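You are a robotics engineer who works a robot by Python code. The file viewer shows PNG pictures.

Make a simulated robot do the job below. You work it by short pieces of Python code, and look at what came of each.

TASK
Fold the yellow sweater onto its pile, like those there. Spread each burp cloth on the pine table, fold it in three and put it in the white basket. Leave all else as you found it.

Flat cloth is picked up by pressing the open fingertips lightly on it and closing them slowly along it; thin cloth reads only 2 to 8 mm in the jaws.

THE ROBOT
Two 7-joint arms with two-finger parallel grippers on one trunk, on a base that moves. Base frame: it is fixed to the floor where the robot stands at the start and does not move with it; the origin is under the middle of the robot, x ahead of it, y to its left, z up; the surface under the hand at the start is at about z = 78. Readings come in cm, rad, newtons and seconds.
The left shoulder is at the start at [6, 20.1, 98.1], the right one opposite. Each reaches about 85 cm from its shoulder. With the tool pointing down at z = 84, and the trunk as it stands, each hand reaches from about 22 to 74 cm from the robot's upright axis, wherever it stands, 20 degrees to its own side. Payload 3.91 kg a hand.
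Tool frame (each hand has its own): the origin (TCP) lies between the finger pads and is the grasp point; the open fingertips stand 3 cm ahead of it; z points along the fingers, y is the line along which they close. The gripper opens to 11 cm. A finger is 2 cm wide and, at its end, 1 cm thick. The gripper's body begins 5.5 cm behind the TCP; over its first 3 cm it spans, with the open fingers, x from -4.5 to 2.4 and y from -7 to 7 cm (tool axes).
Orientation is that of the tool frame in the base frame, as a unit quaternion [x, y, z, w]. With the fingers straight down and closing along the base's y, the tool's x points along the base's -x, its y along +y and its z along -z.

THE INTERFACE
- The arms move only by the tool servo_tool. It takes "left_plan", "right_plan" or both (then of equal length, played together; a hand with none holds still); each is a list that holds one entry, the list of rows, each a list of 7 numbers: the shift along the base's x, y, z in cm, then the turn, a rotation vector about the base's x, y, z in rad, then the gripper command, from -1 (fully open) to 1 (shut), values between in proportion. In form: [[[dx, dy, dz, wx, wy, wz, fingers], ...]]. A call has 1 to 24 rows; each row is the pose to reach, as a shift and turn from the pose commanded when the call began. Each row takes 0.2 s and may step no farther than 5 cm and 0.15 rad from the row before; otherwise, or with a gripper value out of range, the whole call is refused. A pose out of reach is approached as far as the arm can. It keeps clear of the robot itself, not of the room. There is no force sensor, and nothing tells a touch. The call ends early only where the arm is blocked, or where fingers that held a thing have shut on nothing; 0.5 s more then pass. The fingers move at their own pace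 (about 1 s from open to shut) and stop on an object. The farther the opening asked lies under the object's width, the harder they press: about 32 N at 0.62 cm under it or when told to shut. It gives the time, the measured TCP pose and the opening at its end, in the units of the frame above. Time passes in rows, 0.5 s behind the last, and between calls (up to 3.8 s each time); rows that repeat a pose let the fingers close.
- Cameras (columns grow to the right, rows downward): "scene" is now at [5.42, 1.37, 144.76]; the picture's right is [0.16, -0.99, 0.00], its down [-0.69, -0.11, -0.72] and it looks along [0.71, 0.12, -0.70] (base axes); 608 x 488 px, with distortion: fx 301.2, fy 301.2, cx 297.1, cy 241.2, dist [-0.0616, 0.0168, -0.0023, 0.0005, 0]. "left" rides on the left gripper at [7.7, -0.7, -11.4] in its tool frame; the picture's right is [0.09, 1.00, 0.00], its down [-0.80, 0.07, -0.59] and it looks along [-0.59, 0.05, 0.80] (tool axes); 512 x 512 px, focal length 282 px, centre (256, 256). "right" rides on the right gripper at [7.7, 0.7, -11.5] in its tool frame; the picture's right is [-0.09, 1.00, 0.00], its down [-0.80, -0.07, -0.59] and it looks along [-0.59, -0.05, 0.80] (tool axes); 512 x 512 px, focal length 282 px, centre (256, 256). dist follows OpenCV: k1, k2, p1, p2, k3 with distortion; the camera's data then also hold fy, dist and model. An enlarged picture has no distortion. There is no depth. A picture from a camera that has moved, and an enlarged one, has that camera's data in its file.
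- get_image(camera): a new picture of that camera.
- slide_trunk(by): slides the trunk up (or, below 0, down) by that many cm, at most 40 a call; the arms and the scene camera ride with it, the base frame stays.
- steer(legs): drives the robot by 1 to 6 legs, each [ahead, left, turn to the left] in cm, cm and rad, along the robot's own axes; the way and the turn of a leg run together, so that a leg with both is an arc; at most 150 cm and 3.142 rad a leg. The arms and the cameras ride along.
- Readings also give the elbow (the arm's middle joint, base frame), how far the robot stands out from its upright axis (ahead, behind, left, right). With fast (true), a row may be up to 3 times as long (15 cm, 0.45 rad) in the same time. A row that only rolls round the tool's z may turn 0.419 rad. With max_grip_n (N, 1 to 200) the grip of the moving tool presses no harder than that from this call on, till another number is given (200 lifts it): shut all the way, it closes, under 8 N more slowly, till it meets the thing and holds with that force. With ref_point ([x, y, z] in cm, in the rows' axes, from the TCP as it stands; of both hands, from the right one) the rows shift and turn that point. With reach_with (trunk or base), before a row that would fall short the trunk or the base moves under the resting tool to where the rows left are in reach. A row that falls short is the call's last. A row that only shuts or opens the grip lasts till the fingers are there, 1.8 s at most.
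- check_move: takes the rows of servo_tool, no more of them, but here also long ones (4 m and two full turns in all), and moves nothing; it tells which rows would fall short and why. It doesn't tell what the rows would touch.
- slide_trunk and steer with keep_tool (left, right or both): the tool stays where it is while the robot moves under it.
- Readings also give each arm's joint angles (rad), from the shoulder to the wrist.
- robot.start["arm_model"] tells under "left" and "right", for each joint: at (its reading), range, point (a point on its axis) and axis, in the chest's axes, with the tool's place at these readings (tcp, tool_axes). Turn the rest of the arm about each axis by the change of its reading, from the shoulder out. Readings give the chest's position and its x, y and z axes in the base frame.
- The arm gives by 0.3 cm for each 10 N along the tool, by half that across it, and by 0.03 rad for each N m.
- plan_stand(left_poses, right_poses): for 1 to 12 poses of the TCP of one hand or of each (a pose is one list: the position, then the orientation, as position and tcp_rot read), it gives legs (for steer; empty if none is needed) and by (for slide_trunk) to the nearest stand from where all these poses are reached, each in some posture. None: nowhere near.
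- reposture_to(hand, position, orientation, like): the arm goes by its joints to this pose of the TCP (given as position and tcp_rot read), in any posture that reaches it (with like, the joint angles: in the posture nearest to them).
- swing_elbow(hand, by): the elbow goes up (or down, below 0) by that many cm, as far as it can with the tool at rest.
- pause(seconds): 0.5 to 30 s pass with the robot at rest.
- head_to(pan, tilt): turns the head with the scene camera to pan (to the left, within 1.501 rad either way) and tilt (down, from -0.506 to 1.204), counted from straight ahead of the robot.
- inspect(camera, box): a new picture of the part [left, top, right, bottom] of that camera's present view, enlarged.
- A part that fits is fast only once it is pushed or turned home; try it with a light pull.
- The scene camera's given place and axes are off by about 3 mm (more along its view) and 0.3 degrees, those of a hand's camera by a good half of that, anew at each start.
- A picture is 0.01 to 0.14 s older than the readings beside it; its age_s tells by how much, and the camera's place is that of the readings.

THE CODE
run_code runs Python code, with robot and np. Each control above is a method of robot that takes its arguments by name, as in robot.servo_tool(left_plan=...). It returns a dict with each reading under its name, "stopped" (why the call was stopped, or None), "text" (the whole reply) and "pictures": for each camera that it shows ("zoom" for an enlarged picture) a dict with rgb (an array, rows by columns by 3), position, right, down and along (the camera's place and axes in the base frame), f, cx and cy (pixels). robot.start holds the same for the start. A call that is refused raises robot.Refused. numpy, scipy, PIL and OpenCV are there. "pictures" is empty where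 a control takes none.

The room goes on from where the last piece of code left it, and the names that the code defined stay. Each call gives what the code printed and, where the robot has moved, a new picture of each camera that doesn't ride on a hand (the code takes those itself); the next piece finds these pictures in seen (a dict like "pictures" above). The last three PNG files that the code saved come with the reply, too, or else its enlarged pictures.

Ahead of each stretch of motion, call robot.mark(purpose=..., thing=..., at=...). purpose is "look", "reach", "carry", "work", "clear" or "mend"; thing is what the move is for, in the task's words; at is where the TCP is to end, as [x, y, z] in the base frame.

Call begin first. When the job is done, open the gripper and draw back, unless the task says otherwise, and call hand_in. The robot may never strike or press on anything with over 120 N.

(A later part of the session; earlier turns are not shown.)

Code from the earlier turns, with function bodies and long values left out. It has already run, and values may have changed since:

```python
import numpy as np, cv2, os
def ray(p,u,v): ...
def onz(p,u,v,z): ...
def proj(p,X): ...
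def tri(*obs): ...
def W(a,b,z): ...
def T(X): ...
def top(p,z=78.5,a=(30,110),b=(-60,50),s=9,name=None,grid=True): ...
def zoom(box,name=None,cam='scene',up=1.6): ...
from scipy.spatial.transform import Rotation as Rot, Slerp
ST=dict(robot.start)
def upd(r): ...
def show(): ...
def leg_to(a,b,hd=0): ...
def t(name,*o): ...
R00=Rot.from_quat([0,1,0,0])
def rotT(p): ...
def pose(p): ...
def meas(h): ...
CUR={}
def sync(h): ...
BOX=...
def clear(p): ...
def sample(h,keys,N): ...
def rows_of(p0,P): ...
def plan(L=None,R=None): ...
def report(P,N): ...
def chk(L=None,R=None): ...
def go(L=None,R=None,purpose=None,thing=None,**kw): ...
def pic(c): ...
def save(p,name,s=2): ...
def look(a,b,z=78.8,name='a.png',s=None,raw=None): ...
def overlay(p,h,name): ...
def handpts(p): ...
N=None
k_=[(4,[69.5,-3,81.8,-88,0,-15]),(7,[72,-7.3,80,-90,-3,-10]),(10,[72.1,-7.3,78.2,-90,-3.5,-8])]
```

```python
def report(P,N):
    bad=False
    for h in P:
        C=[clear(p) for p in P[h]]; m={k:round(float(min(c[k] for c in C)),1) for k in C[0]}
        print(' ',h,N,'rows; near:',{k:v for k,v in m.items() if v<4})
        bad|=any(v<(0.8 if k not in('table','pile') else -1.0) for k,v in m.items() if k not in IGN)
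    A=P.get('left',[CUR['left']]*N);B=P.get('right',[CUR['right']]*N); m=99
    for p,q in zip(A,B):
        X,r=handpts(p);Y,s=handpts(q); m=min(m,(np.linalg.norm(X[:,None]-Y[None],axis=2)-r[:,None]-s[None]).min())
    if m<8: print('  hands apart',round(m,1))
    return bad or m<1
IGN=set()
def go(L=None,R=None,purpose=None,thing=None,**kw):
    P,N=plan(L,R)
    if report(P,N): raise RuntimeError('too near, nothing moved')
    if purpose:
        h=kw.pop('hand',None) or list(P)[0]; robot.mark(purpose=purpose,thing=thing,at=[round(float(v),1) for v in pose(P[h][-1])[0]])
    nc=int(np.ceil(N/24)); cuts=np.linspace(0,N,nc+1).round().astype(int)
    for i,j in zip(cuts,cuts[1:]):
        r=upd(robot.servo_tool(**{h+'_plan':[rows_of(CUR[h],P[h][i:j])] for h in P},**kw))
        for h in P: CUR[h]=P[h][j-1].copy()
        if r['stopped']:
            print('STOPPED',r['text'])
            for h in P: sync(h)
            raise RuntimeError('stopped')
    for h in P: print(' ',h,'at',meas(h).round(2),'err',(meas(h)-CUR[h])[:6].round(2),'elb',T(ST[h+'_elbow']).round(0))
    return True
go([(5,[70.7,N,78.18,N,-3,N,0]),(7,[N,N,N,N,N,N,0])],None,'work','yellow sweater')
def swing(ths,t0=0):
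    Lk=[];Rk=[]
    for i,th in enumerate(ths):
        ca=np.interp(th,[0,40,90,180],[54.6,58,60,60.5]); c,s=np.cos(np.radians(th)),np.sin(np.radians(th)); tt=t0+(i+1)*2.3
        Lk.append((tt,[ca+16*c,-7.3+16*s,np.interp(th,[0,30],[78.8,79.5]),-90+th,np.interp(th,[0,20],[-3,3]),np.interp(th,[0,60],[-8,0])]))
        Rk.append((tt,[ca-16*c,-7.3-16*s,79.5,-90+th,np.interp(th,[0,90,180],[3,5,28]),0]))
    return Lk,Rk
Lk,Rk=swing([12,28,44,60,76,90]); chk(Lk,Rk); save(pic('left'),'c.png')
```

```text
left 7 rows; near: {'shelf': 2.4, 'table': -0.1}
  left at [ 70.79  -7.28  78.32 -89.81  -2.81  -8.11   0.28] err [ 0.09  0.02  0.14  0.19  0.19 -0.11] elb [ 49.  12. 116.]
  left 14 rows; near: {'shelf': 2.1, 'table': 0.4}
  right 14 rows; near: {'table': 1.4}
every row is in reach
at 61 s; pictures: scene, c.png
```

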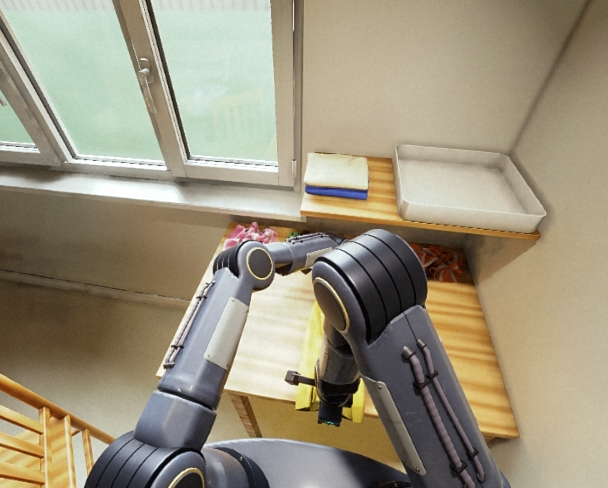

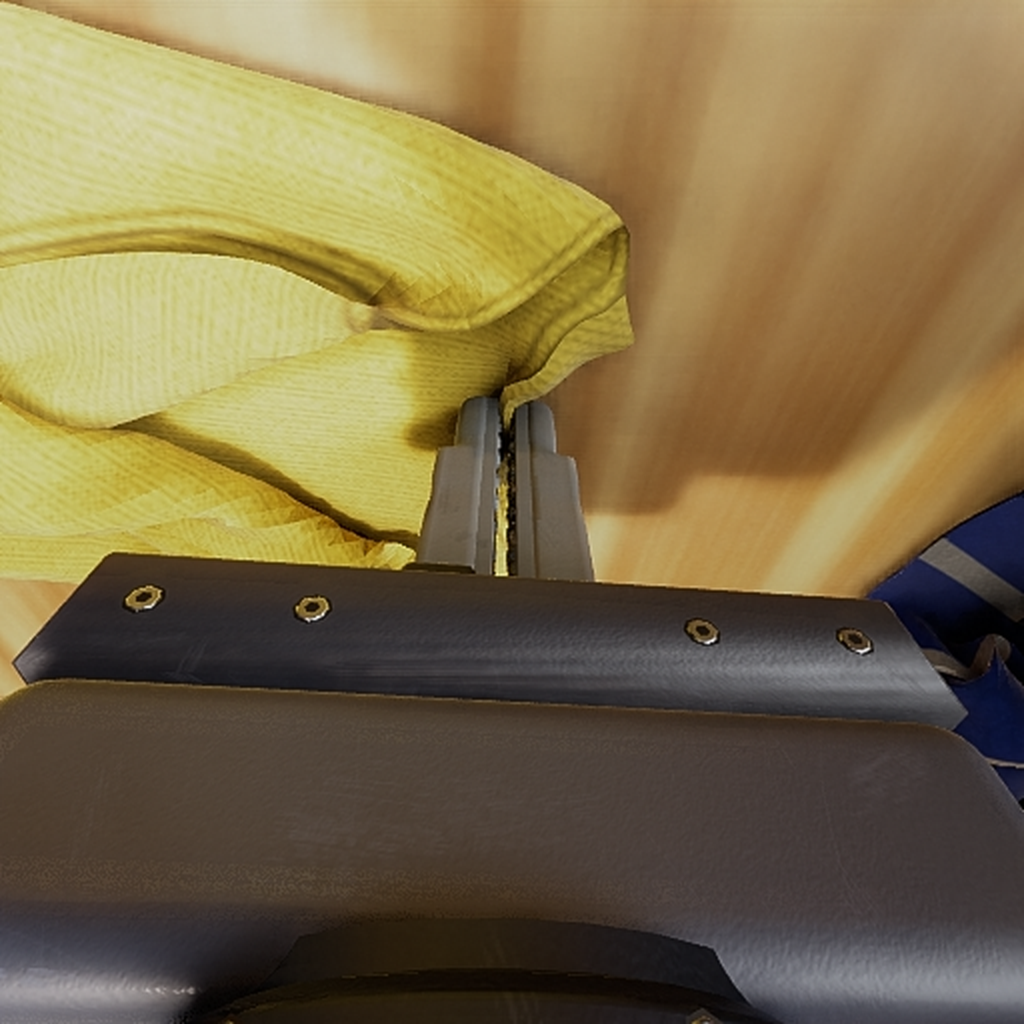

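```python
go(Lk,Rk,'work','yellow sweater'); look((40,85),(-35,20),name='a.png',raw='b.png');
```

```text
left 14 rows; near: {'shelf': 2.1, 'table': 0.4}
  right 14 rows; near: {'table': 1.4}
  left at [60.01  8.67 79.49 -0.03  3.15  0.12  0.28] err [ 0.01 -0.03 -0.01 -0.03  0.15  0.12] elb [ 44.  16. 130.]
  right at [ 59.99 -23.42  79.46   0.1    5.42  -0.21   0.24] err [-0.01 -0.12 -0.04  0.1   0.42 -0.21] elb [ 44. -30. 130.]
at 65 s; pictures: scene, b.png, a.png
```

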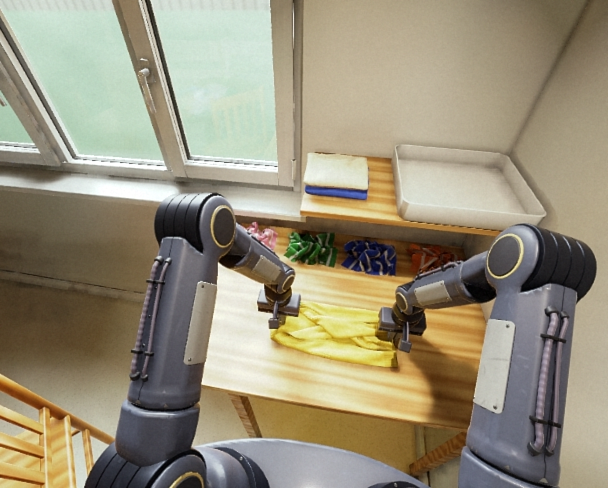

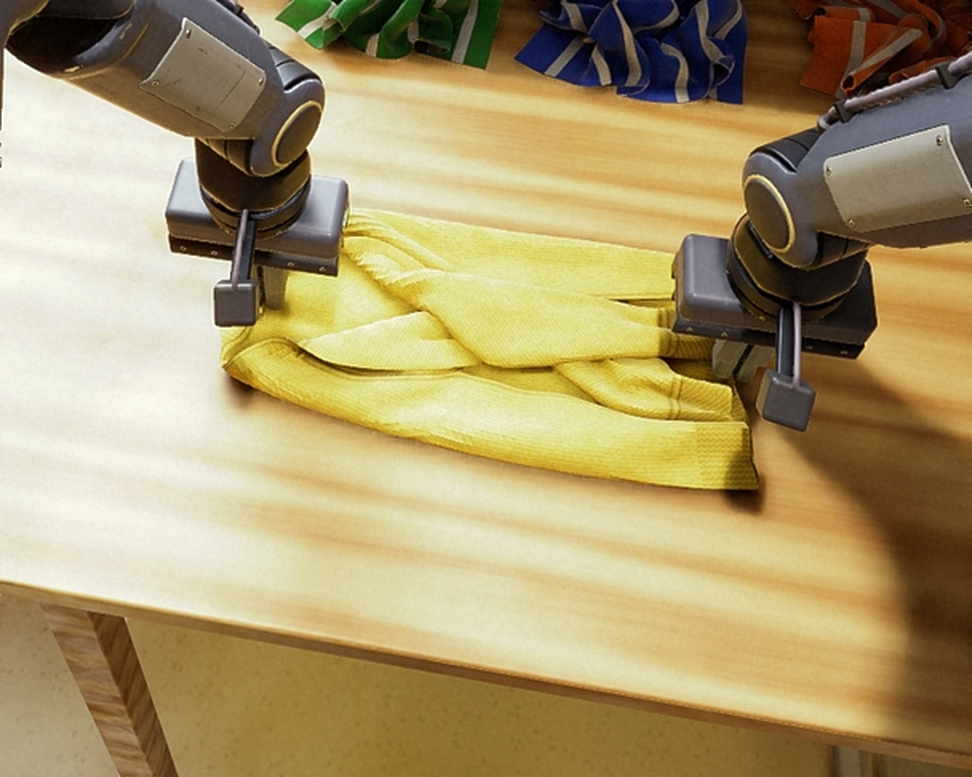

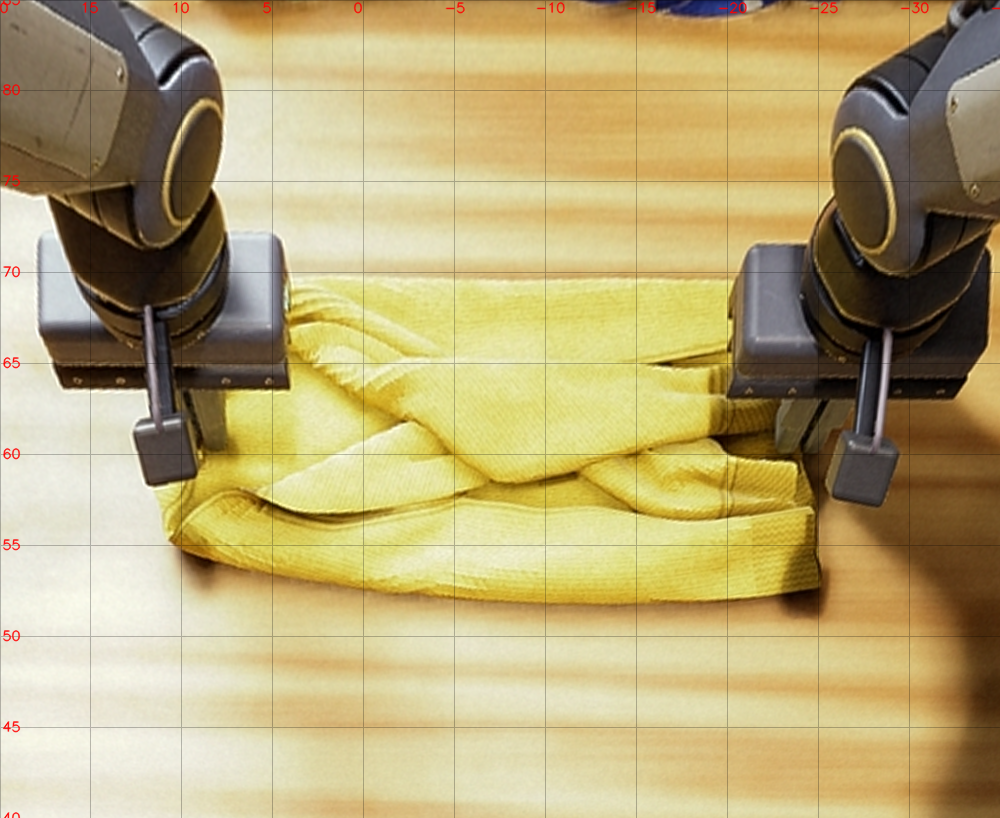

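```python
Lk,Rk=swing([104,120,136,152,167,180]); chk(Lk,Rk); go(Lk,Rk,'work','yellow sweater'); save(pic('left'),'a.png'); save(pic('right'),'b.png')
```

```text
left 14 rows; near: {'table': 1.4}
  right 14 rows; near: {'table': 1.0}
every row is in reach
  left 14 rows; near: {'table': 1.4}
  right 14 rows; near: {'table': 1.0}
  left at [44.54 -7.19 79.47 90.    2.96  0.06  0.28] err [ 0.04  0.11 -0.03  0.   -0.04  0.06] elb [ 34.  -5. 133.]
  right at [76.56 -7.33 79.47 90.35 28.28  0.51  0.24] err [ 0.06 -0.03 -0.03  0.35  0.28  0.51] elb [ 47. -20. 122.]
at 69 s; pictures: scene, a.png, b.png
```

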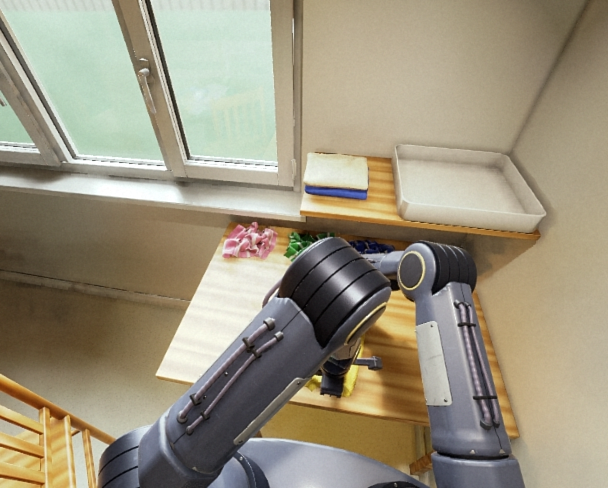

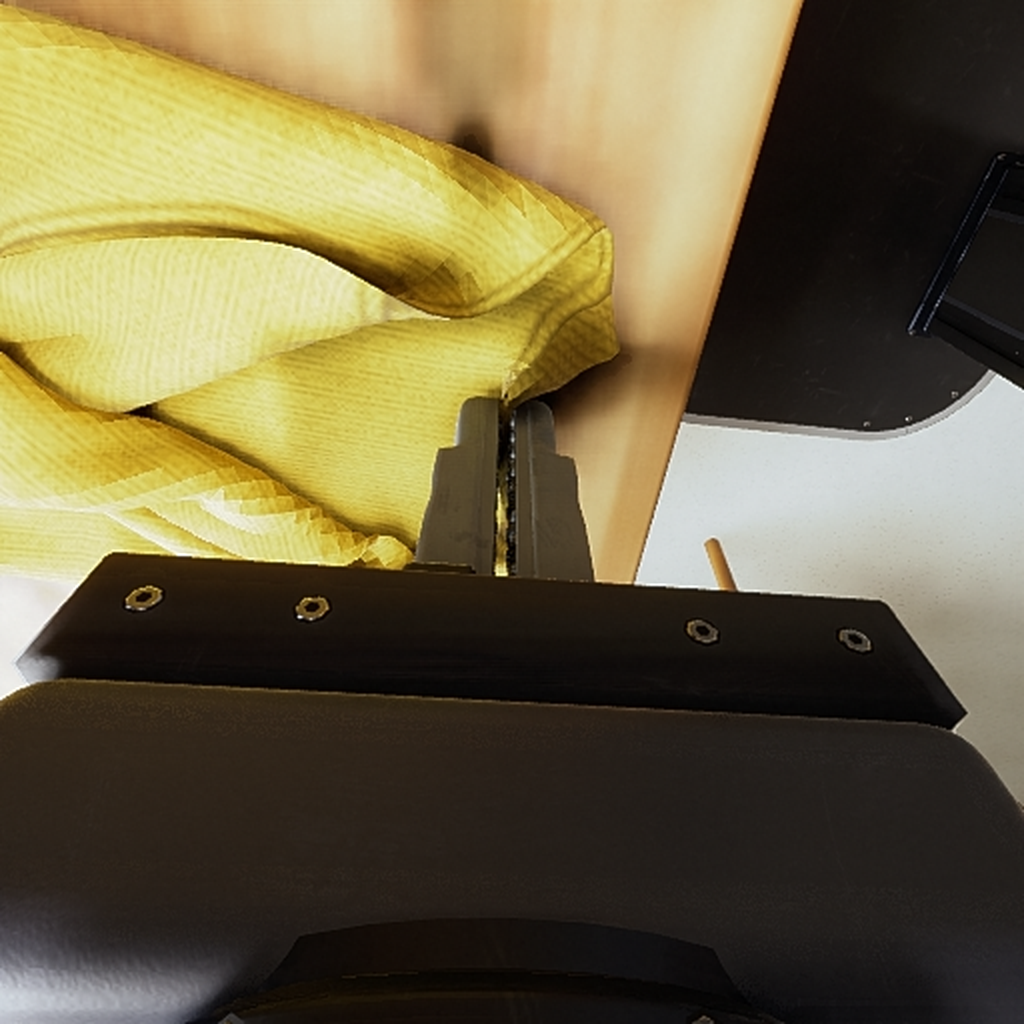

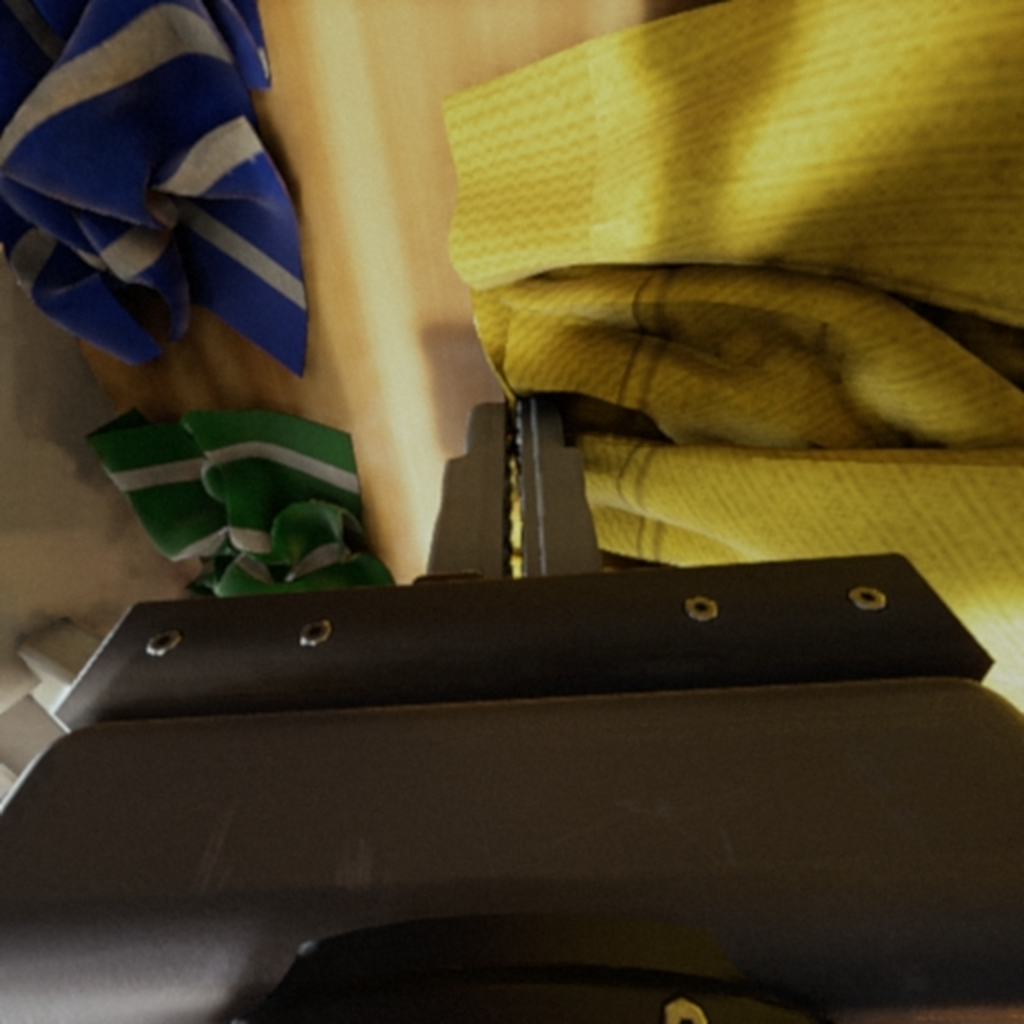

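```python
go(None,[(2,[76.6,N,79.1,N,28,0,0]),(3,[77,N,79.3,N,28,0,1.8]),(6,[79.8,N,79.4,N,28,0,1.8]),(8,[79,-9,83,N,30,0]),(16,[56,-32,88,90,25,10,5])],'clear','yellow sweater')
look((38,88),(-35,20),name='a.png',raw='b.png');
```

```text
right 18 rows; near: {'shelf': 3.5, 'table': 0.4}
  right at [ 55.96 -32.02  87.96  90.46  25.06  10.16   5.04] err [-0.04 -0.02 -0.04  0.46  0.06  0.16] elb [ 35. -33. 138.]
at 73 s; pictures: scene, b.png, a.png
```

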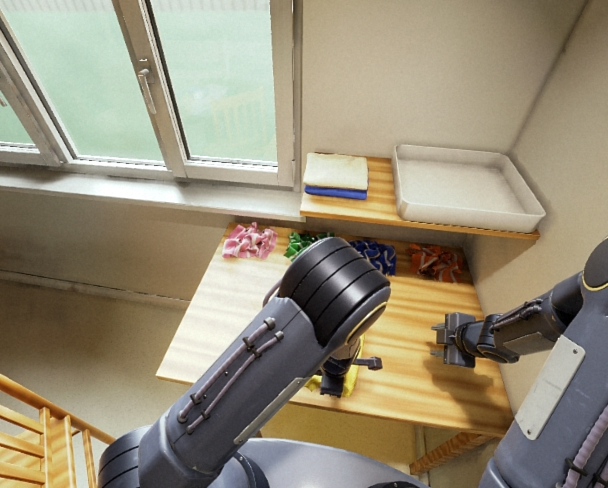

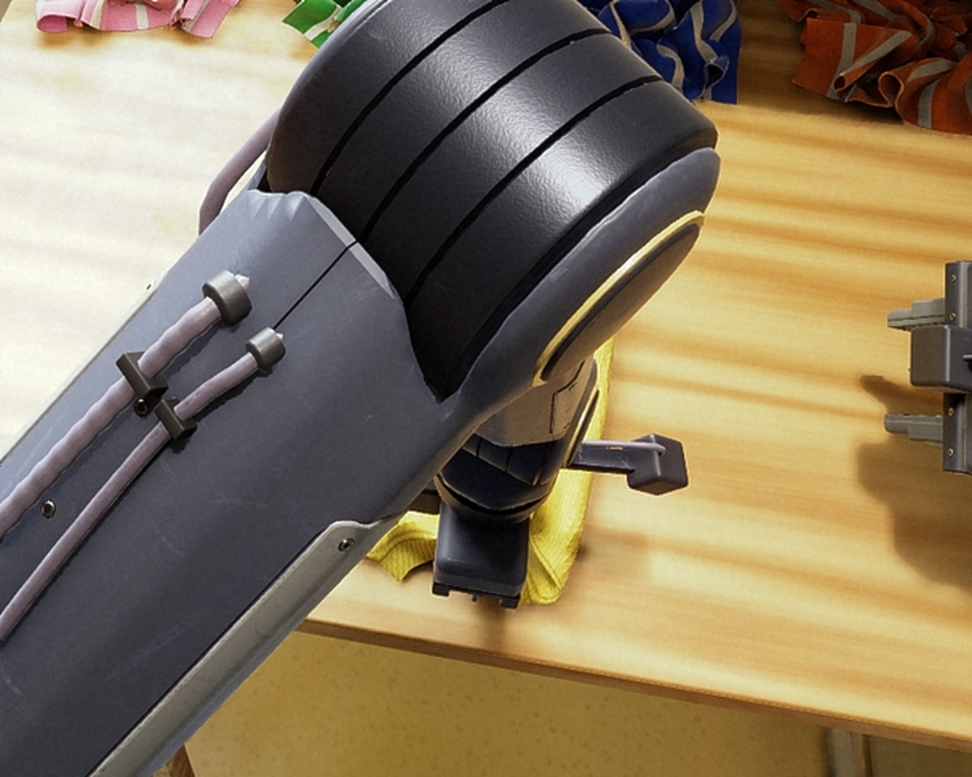

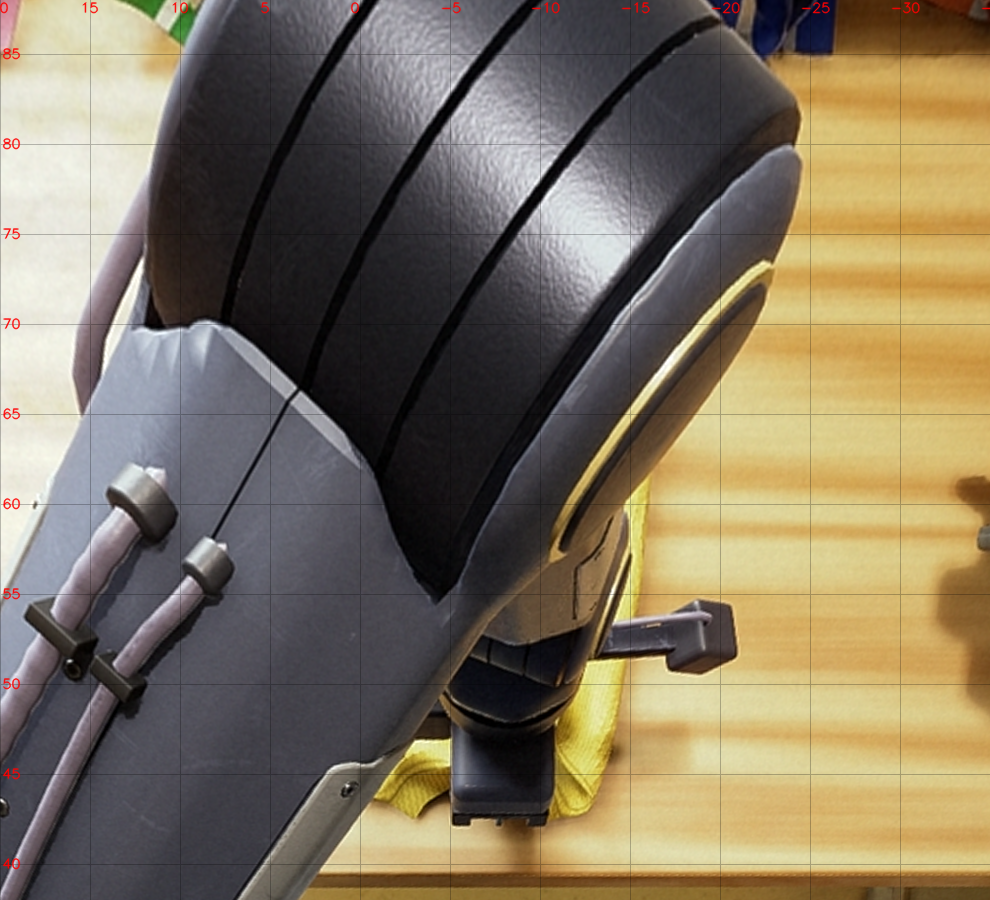

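```python
save(pic('right'),'a.png')
def pl(p): X,R=pose(np.array(p,float)); return [*X.round(2).tolist(),*R.as_quat().round(4).tolist()]
def hp(a,b,z,tilt,az,side,w): return [a,b,z,side+az,tilt*np.cos(np.radians(az)),tilt*np.sin(np.radians(az)),w]
for sl in (90,-90):
    r=robot.plan_stand(left_poses=[pl(hp(38.5,-2.3,79,80,-18,sl,7))],right_poses=[pl(hp(38.5,-12.3,79,80,18,90,7))]); print(r['text'])
show()
# arm model
AM=robot.start['arm_model']
def fk(h,q):
    m=AM[h]; R=Rot.identity(); t_=np.zeros(3); pts=[]
    for i in range(7):
        p=np.array(m['point'][i]); ax=np.array(m['axis'][i]); ax=ax/np.linalg.norm(ax)
        pts.append(R.apply(p)+t_)
        Ri=Rot.from_rotvec(ax*(q[i]-m['at'][i])); t_=R.apply(p-Ri.apply(p))+t_; R=R*Ri
    return R.apply(m['tcp'])+t_, R*Rot.from_matrix(np.array(m['tool_axes']).T), np.array(pts)
def chest(): return np.array(ST['chest position']),Rot.from_matrix(np.array(ST['chest axes']).T)
for h in('left','right'):
    X,R,pts=fk(h,ST[h+'_joint angles']); c,Rc=chest(); print(c+Rc.apply(X),ST[h+'_position'],(Rc*R).as_quat(),ST[h+'_tcp_rot'],c+Rc.apply(pts[3]),ST[h+'_elbow'])
```

```text
legs: [[-15.0, 0.0, 0.0]]
by: 0.0
legs: [[-15.0, 0.0, 0.0]]
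by: 0.0
left T [44.36 -7.25 82.41] w 0.28 elbow [ 33.81  -4.55 132.6 ] q [-0.946, 1.19, -0.424, 1.944, 0.382, 0.264, 1.918]
right T [ 54.7  -32.53  90.63] w 5.04 elbow [ 35.31 -33.48 138.3 ] q [-0.059, 0.625, -0.504, 2.105, -1.536, -0.269, -0.346]
robot [ 9.25 -4.72] 0.004 out [50.0, 29.0, 30.0, 40.0] trunk [-56.5, 2.5] stopped None t 73.2
[44.46  5.59 82.52] [44.58, 5.72, 82.41] [-0.8   0.6  -0.02  0.02] [0.801, -0.597, 0.014, -0.022] [ 33.74   5.16 132.65] [33.7, 5.3, 132.6]
[ 61.54 -15.62  90.74] [61.71, -15.55, 90.63] [-0.78  0.58 -0.06  0.23] [0.782, -0.578, 0.06, -0.226] [ 43.46 -22.19 138.24] [43.4, -22.0, 138.3]
at 73 s; pictures: scene, a.png
```

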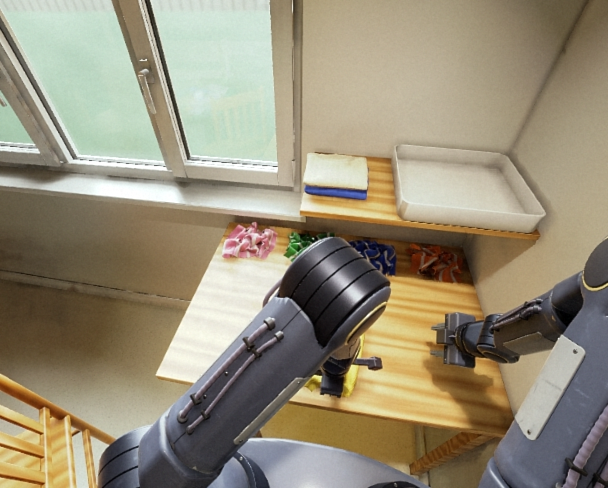

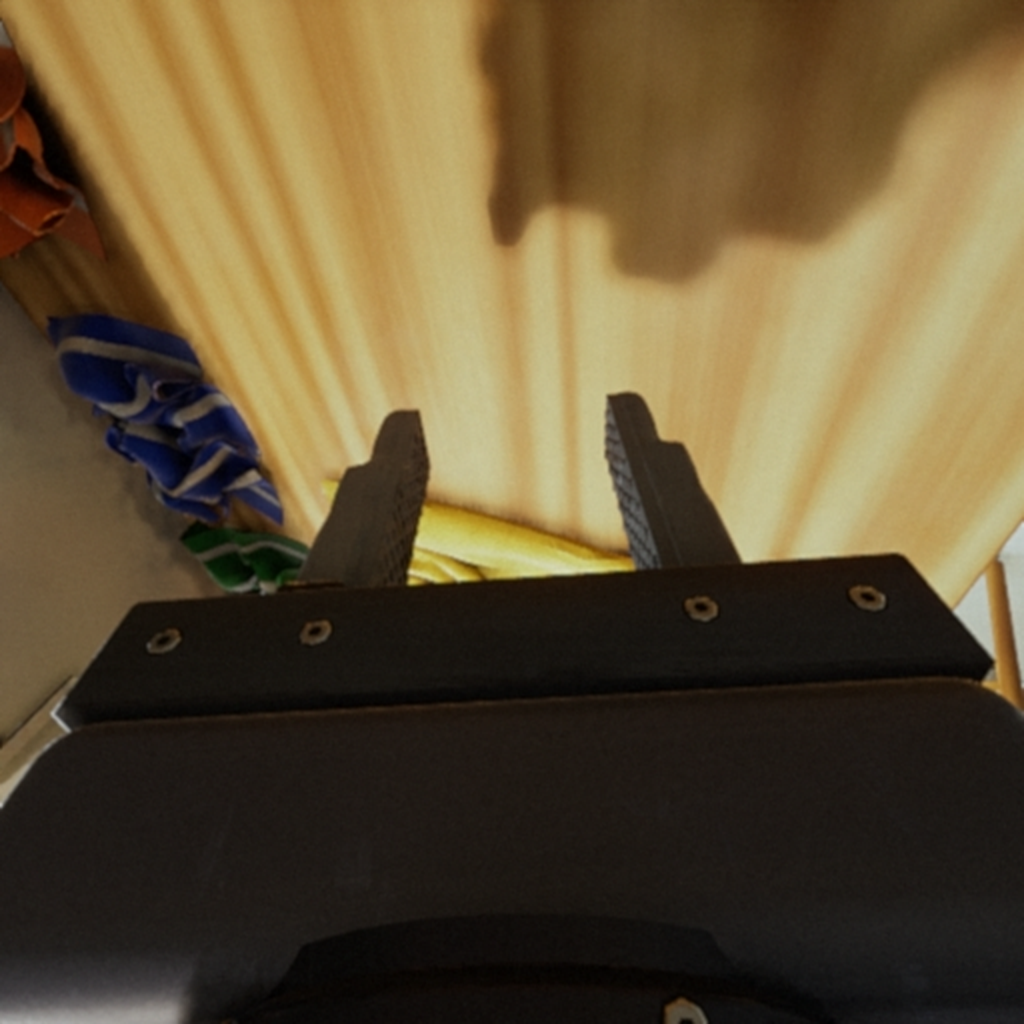

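```python
go([(7,[41,-7.3,89,90,0,0])],[(7,[60,-27,91,90,3,25])],'work','yellow sweater'); show()
save(pic('right'),'a.png'); save(pic('left'),'b.png'); zoom([270,300,400,430],'c.png');
```

```text
left 7 rows; near: {'table': 2.5}
  right 7 rows; near: {}
  left at [41.03 -7.25 88.97 89.98  0.16 -0.02  0.28] err [ 0.03  0.05 -0.03 -0.02  0.16 -0.02] elb [ 27.  -1. 140.]
  right at [ 59.91 -27.03  90.98  90.32   2.59  25.05   5.04] err [-0.09 -0.03 -0.02  0.32 -0.41  0.05] elb [ 40. -26. 135.]
left T [41.02 -7.25 91.97] w 0.28 elbow [ 26.61  -1.05 139.7 ] q [-1.145, 0.923, -0.546, 2.054, 0.349, 0.515, 1.981]
right T [ 59.78 -28.3   93.69] w 5.04 elbow [ 40.11 -26.46 135.2 ] q [-0.269, 0.855, -0.784, 1.63, -2.32, -0.99, 0.73]
robot [ 9.25 -4.72] 0.004 out [56.0, 29.0, 29.0, 38.0] trunk [-56.5, 2.5] stopped None t 75.0
at 75 s; pictures: scene, a.png, b.png, c.png
```

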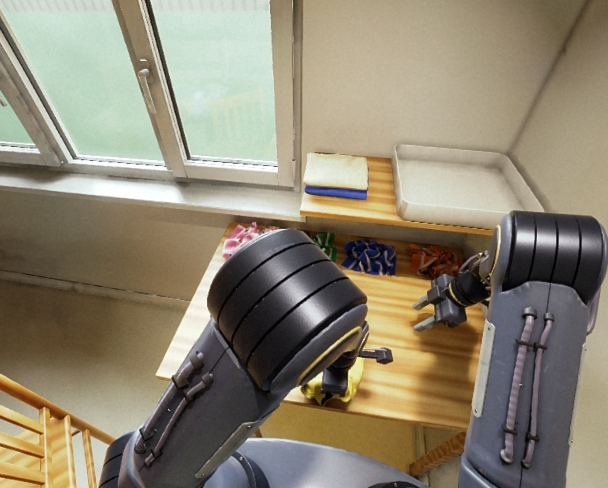

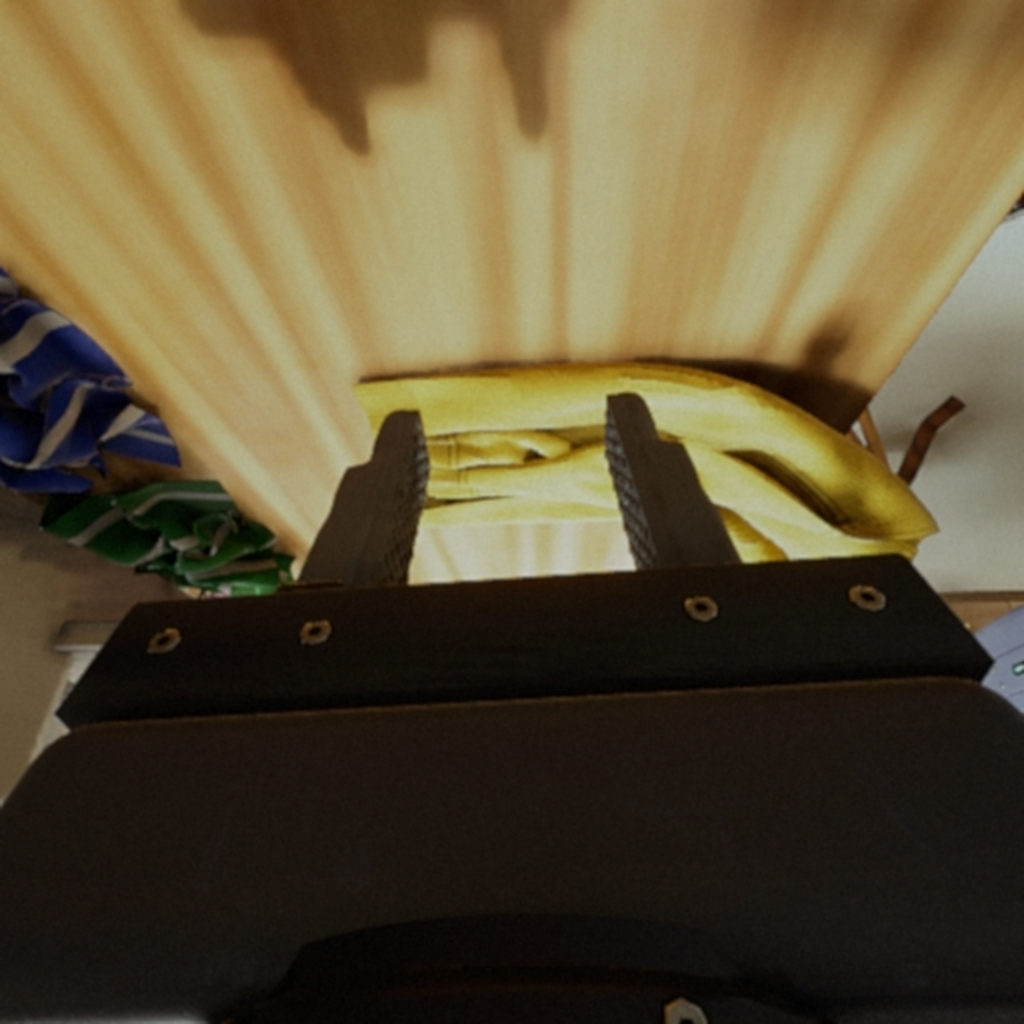

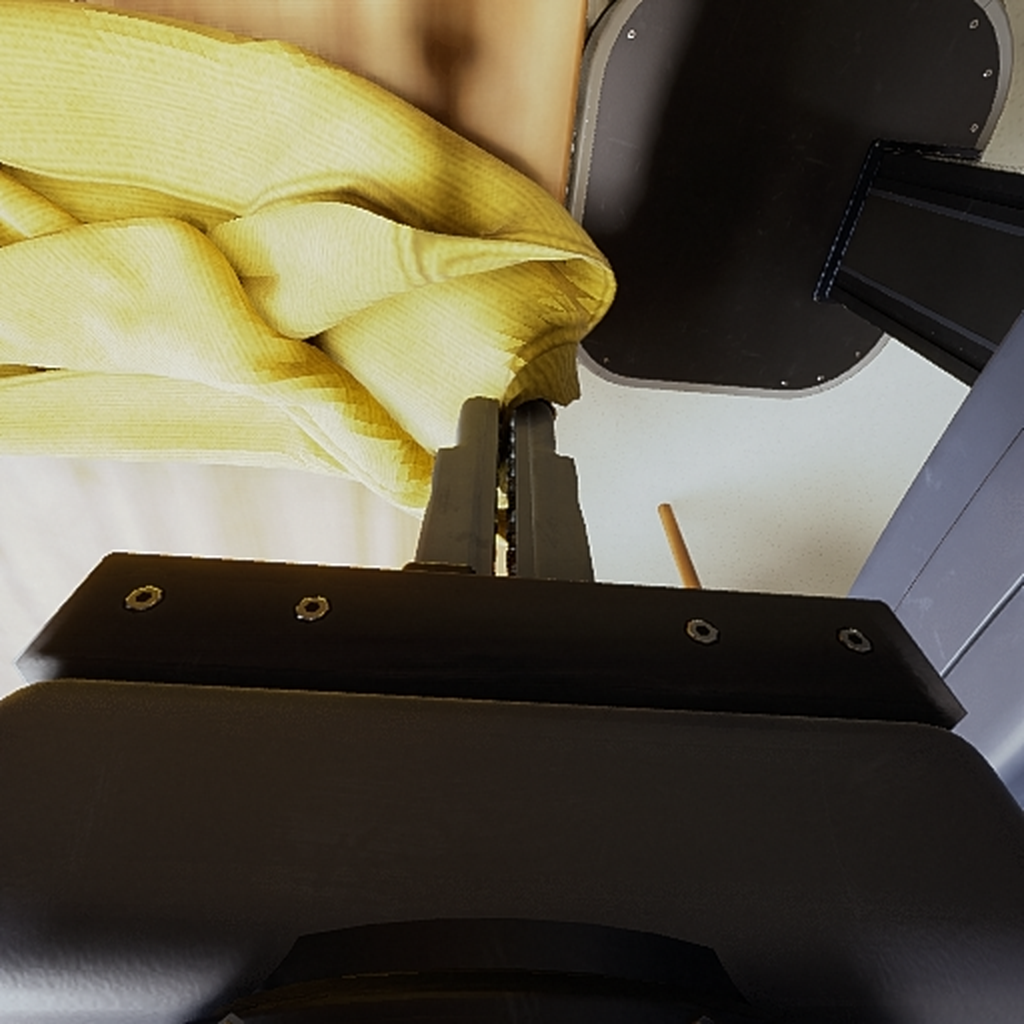

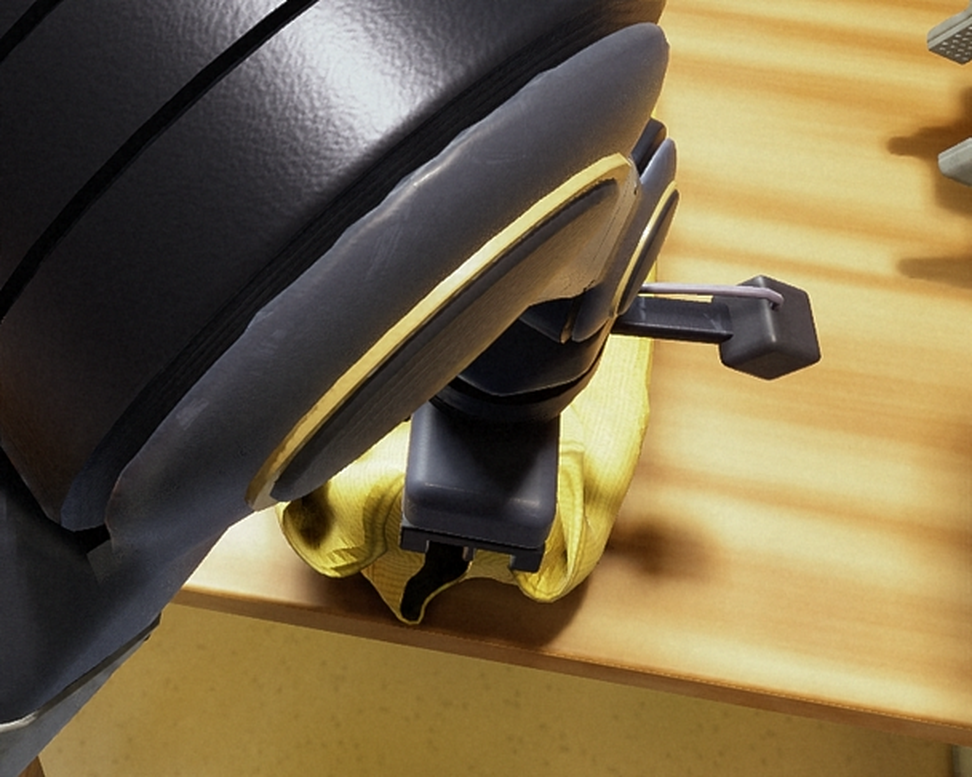

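```python
Rp=pic('right'); print(T(onz(Rp,358/2,383/2,78.8)))
top(Rp,78.8,(38,85),(-25,10),19,'a.png');
```

```text
[ 69.92 -15.78  78.8 ]
at 75 s; pictures: a.png
```

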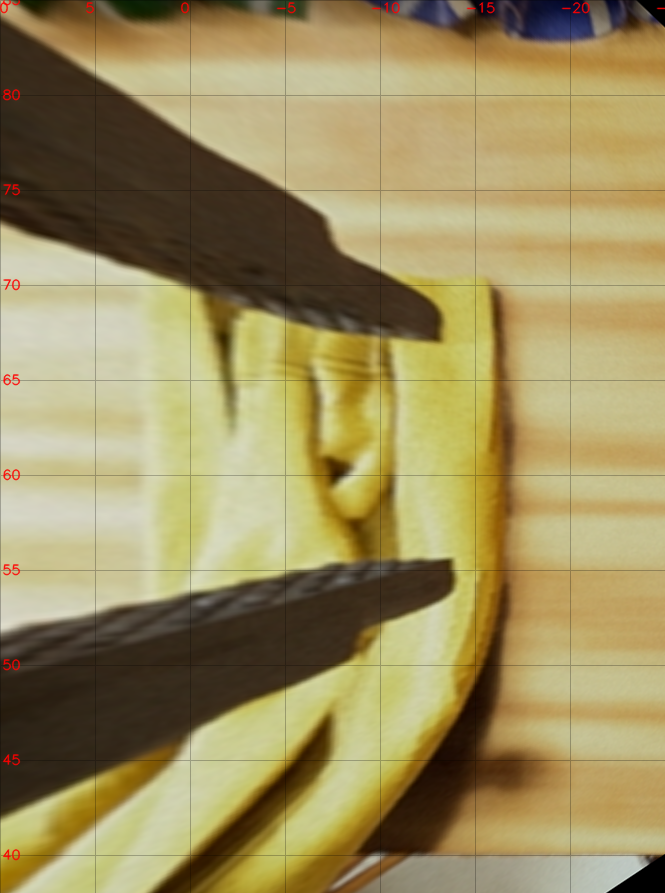

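```python
def params(Rt,yaw0=0):
    z=Rt.apply([0,0,1]); ang=np.arccos(np.clip(-z[2],-1,1)); n=np.hypot(z[0],z[1])+1e-9
    la,lb=np.degrees(ang)*z[0]/n,np.degrees(ang)*z[1]/n
    yaw=np.degrees((Rot.from_rotvec(np.radians([lb,-la,0])).inv()*Rt*R00.inv()).as_rotvec()[2])
    return [yaw+360*round((yaw0-yaw)/360),la,lb]
def ori(pitch,toe,yaw):
    return params(Rot.from_rotvec([0,-np.radians(pitch),0])*Rot.from_rotvec([np.radians(toe),0,0])*Rot.from_rotvec([0,0,np.radians(yaw)])*R00,yaw)
print(ori(75,-18,90),ori(75,18,90))
robot.mark(purpose='reach',thing='yellow sweater',at=pose(CUR['left'])[0].round(1).tolist())
r=upd(robot.steer(legs=[leg_to(-8,-6.5)],keep_tool='left')); sync('left');sync('right'); show(); print(CUR)
save(pic('right'),'a.png')
```

```text
[np.float64(76.14134846589646), np.float64(71.79693082203134), np.float64(-24.15116804855788)] [np.float64(103.85865153410353), np.float64(71.79693082203133), np.float64(24.151168048557867)]
left T [41.14 -7.08 91.98] w 0.28 elbow [ 19.03  -1.6  134.2 ] q [-0.806, 1.089, -0.588, 1.517, 0.279, 0.805, 1.824]
right T [ 42.71 -30.11  93.69] w 5.04 elbow [ 22.99 -28.24 135.2 ] q [-0.267, 0.855, -0.782, 1.63, -2.318, -0.988, 0.728]
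robot [-7.58 -7.02] 0.002 out [56.0, 29.0, 30.0, 38.0] trunk [-56.5, 2.5] stopped None t 79.1
{'left': array([41.14, -7.07, 88.98, 90.49,  0.02,  0.16,  0.  ]), 'right': array([ 42.85, -28.83,  90.98,  90.32,   2.85,  25.09,   5.  ])}
at 79 s; pictures: scene, a.png
```

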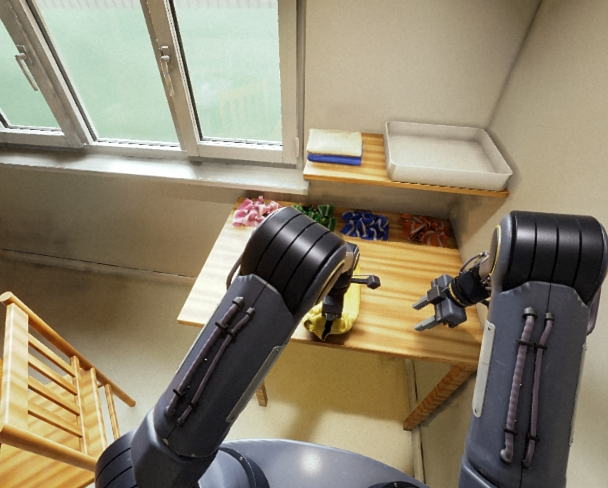

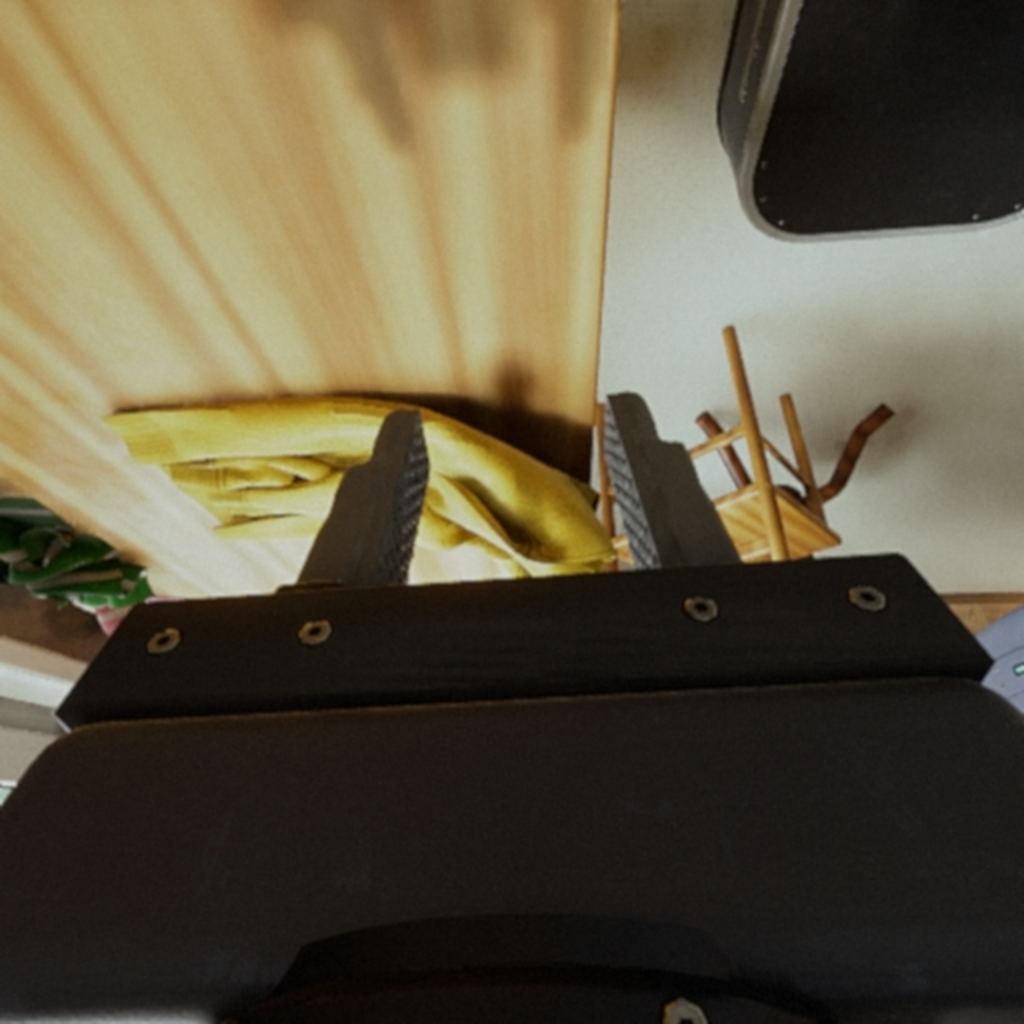

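```python
BOX['table']=([39.4,-52.6,74],[103,38.5,78])
def clear(p):
    X,r=handpts(p); out={}
    for k,(lo,hi) in BOX.items():
        d=np.maximum(np.array(lo)-X,X-np.array(hi)); dd=np.where((d<0).all(1),d.max(1),np.linalg.norm(np.maximum(d,0),axis=1)); out[k]=(dd-r).min()
    return out
Lk=[(5,[38.3,-7.2,85,*ori(25,0,90),0]),(10,[36.8,-7.2,79.3,*ori(58,-3,90),0]),(12,[36.6,N,79,*ori(60,-3,90),3]),(15,[30,-5,79,*ori(68,-10,90),5]),(18,[29,-1.5,78.5,*ori(75,-18,90),7])]
Rk=[(6,[36,-29,90,*ori(25,24,90),7]),(13,[30,-24,83,*ori(65,20,90)]),(18,[29,-17,79,*ori(75,18,90)])]
chk(Lk,Rk);
```

```text
left 18 rows; near: {'table': 2.8}
  right 18 rows; near: {}
  hands apart 6.2
left hand would fall short: row 13, 14, 15, 16, 17, 18 (row 13: the arm would meet the robot's body; short by 1.3 cm and 0.035 rad; the last pose is in reach with the trunk moved by -40.0 cm; with reach_with the robot looks for a place from which the rows are in reach)
right hand would fall short: row 12, 13, 14, 15, 16, 17, 18 (row 12: the arm would meet the robot's body; short by 1.1 cm and 0.052 rad; the last pose is in reach with the trunk moved by -40.0 cm; with reach_with the robot looks for a place from which the rows are in reach)
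at 79 s; pictures: scene
```

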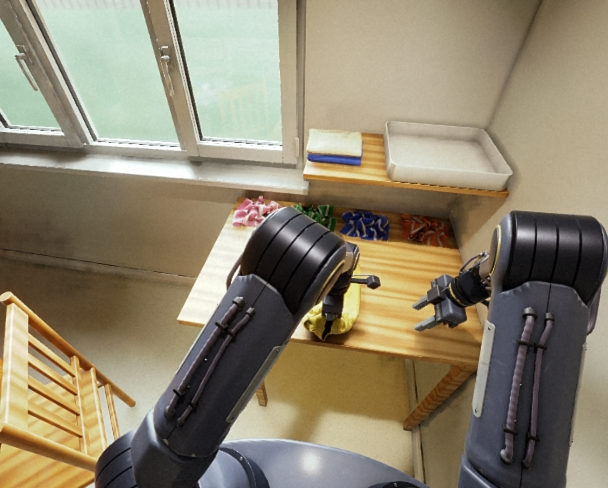

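```python
Lk=[(5,[38.3,-7.2,85,*ori(22,0,90),0]),(10,[36.8,-7.2,79.3,*ori(48,-3,90),0]),(12,[36.6,N,79.2,*ori(50,-5,90),3]),(14,[34,-5.5,81.5,*ori(52,-14,90),4]),(17,[32.5,1,81.5,*ori(60,-30,90),6]),(20,[33,5,78.5,*ori(72,-40,90),7])]
Rk=[(6,[37,-29,90,*ori(25,32,90),7]),(14,[33,-25,82,*ori(62,40,90)]),(20,[33,-19.5,78.5,*ori(72,40,90)])]
chk(Lk,Rk);
```

```text
left 20 rows; near: {'table': 2.8}
  right 20 rows; near: {}
every row is in reach
at 79 s; pictures: scene
```

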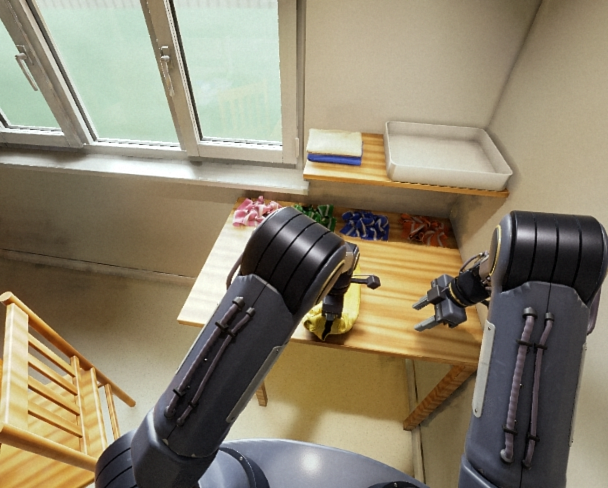

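```python
go(Lk[:3],[Rk[0],(12,[34,-26,83.5,*ori(54,38,90)])],'work','yellow sweater'); show(); save(pic('right'),'a.png'); save(pic('left'),'b.png')
```

```text
left 12 rows; near: {'table': 2.8}
  right 12 rows; near: {}
  left at [36.52 -7.17 79.21 87.48 49.77 -5.84  2.97] err [-0.08  0.03  0.01 -0.18 -0.08 -0.14] elb [ 14. -14. 124.]
  right at [ 33.95 -26.01  83.52 109.91  44.94  43.22   7.03] err [-0.05 -0.01  0.02  0.01  0.04 -0.13] elb [ 24. -45. 125.]
left T [34.24 -6.9  81.13] w 2.97 elbow [ 13.75 -14.43 123.7 ] q [-1.098, 1.529, -0.499, 2.1, 0.49, -0.81, 2.105]
right T [ 32.04 -27.85  84.91] w 7.03 elbow [ 24.06 -44.95 124.9 ] q [0.454, 1.002, -0.309, 2.185, -1.244, -1.122, -1.407]
robot [-7.57 -7.02] 0.002 out [46.0, 29.0, 29.0, 45.0] trunk [-56.5, 2.5] stopped None t 81.9
at 82 s; pictures: scene, a.png, b.png
```

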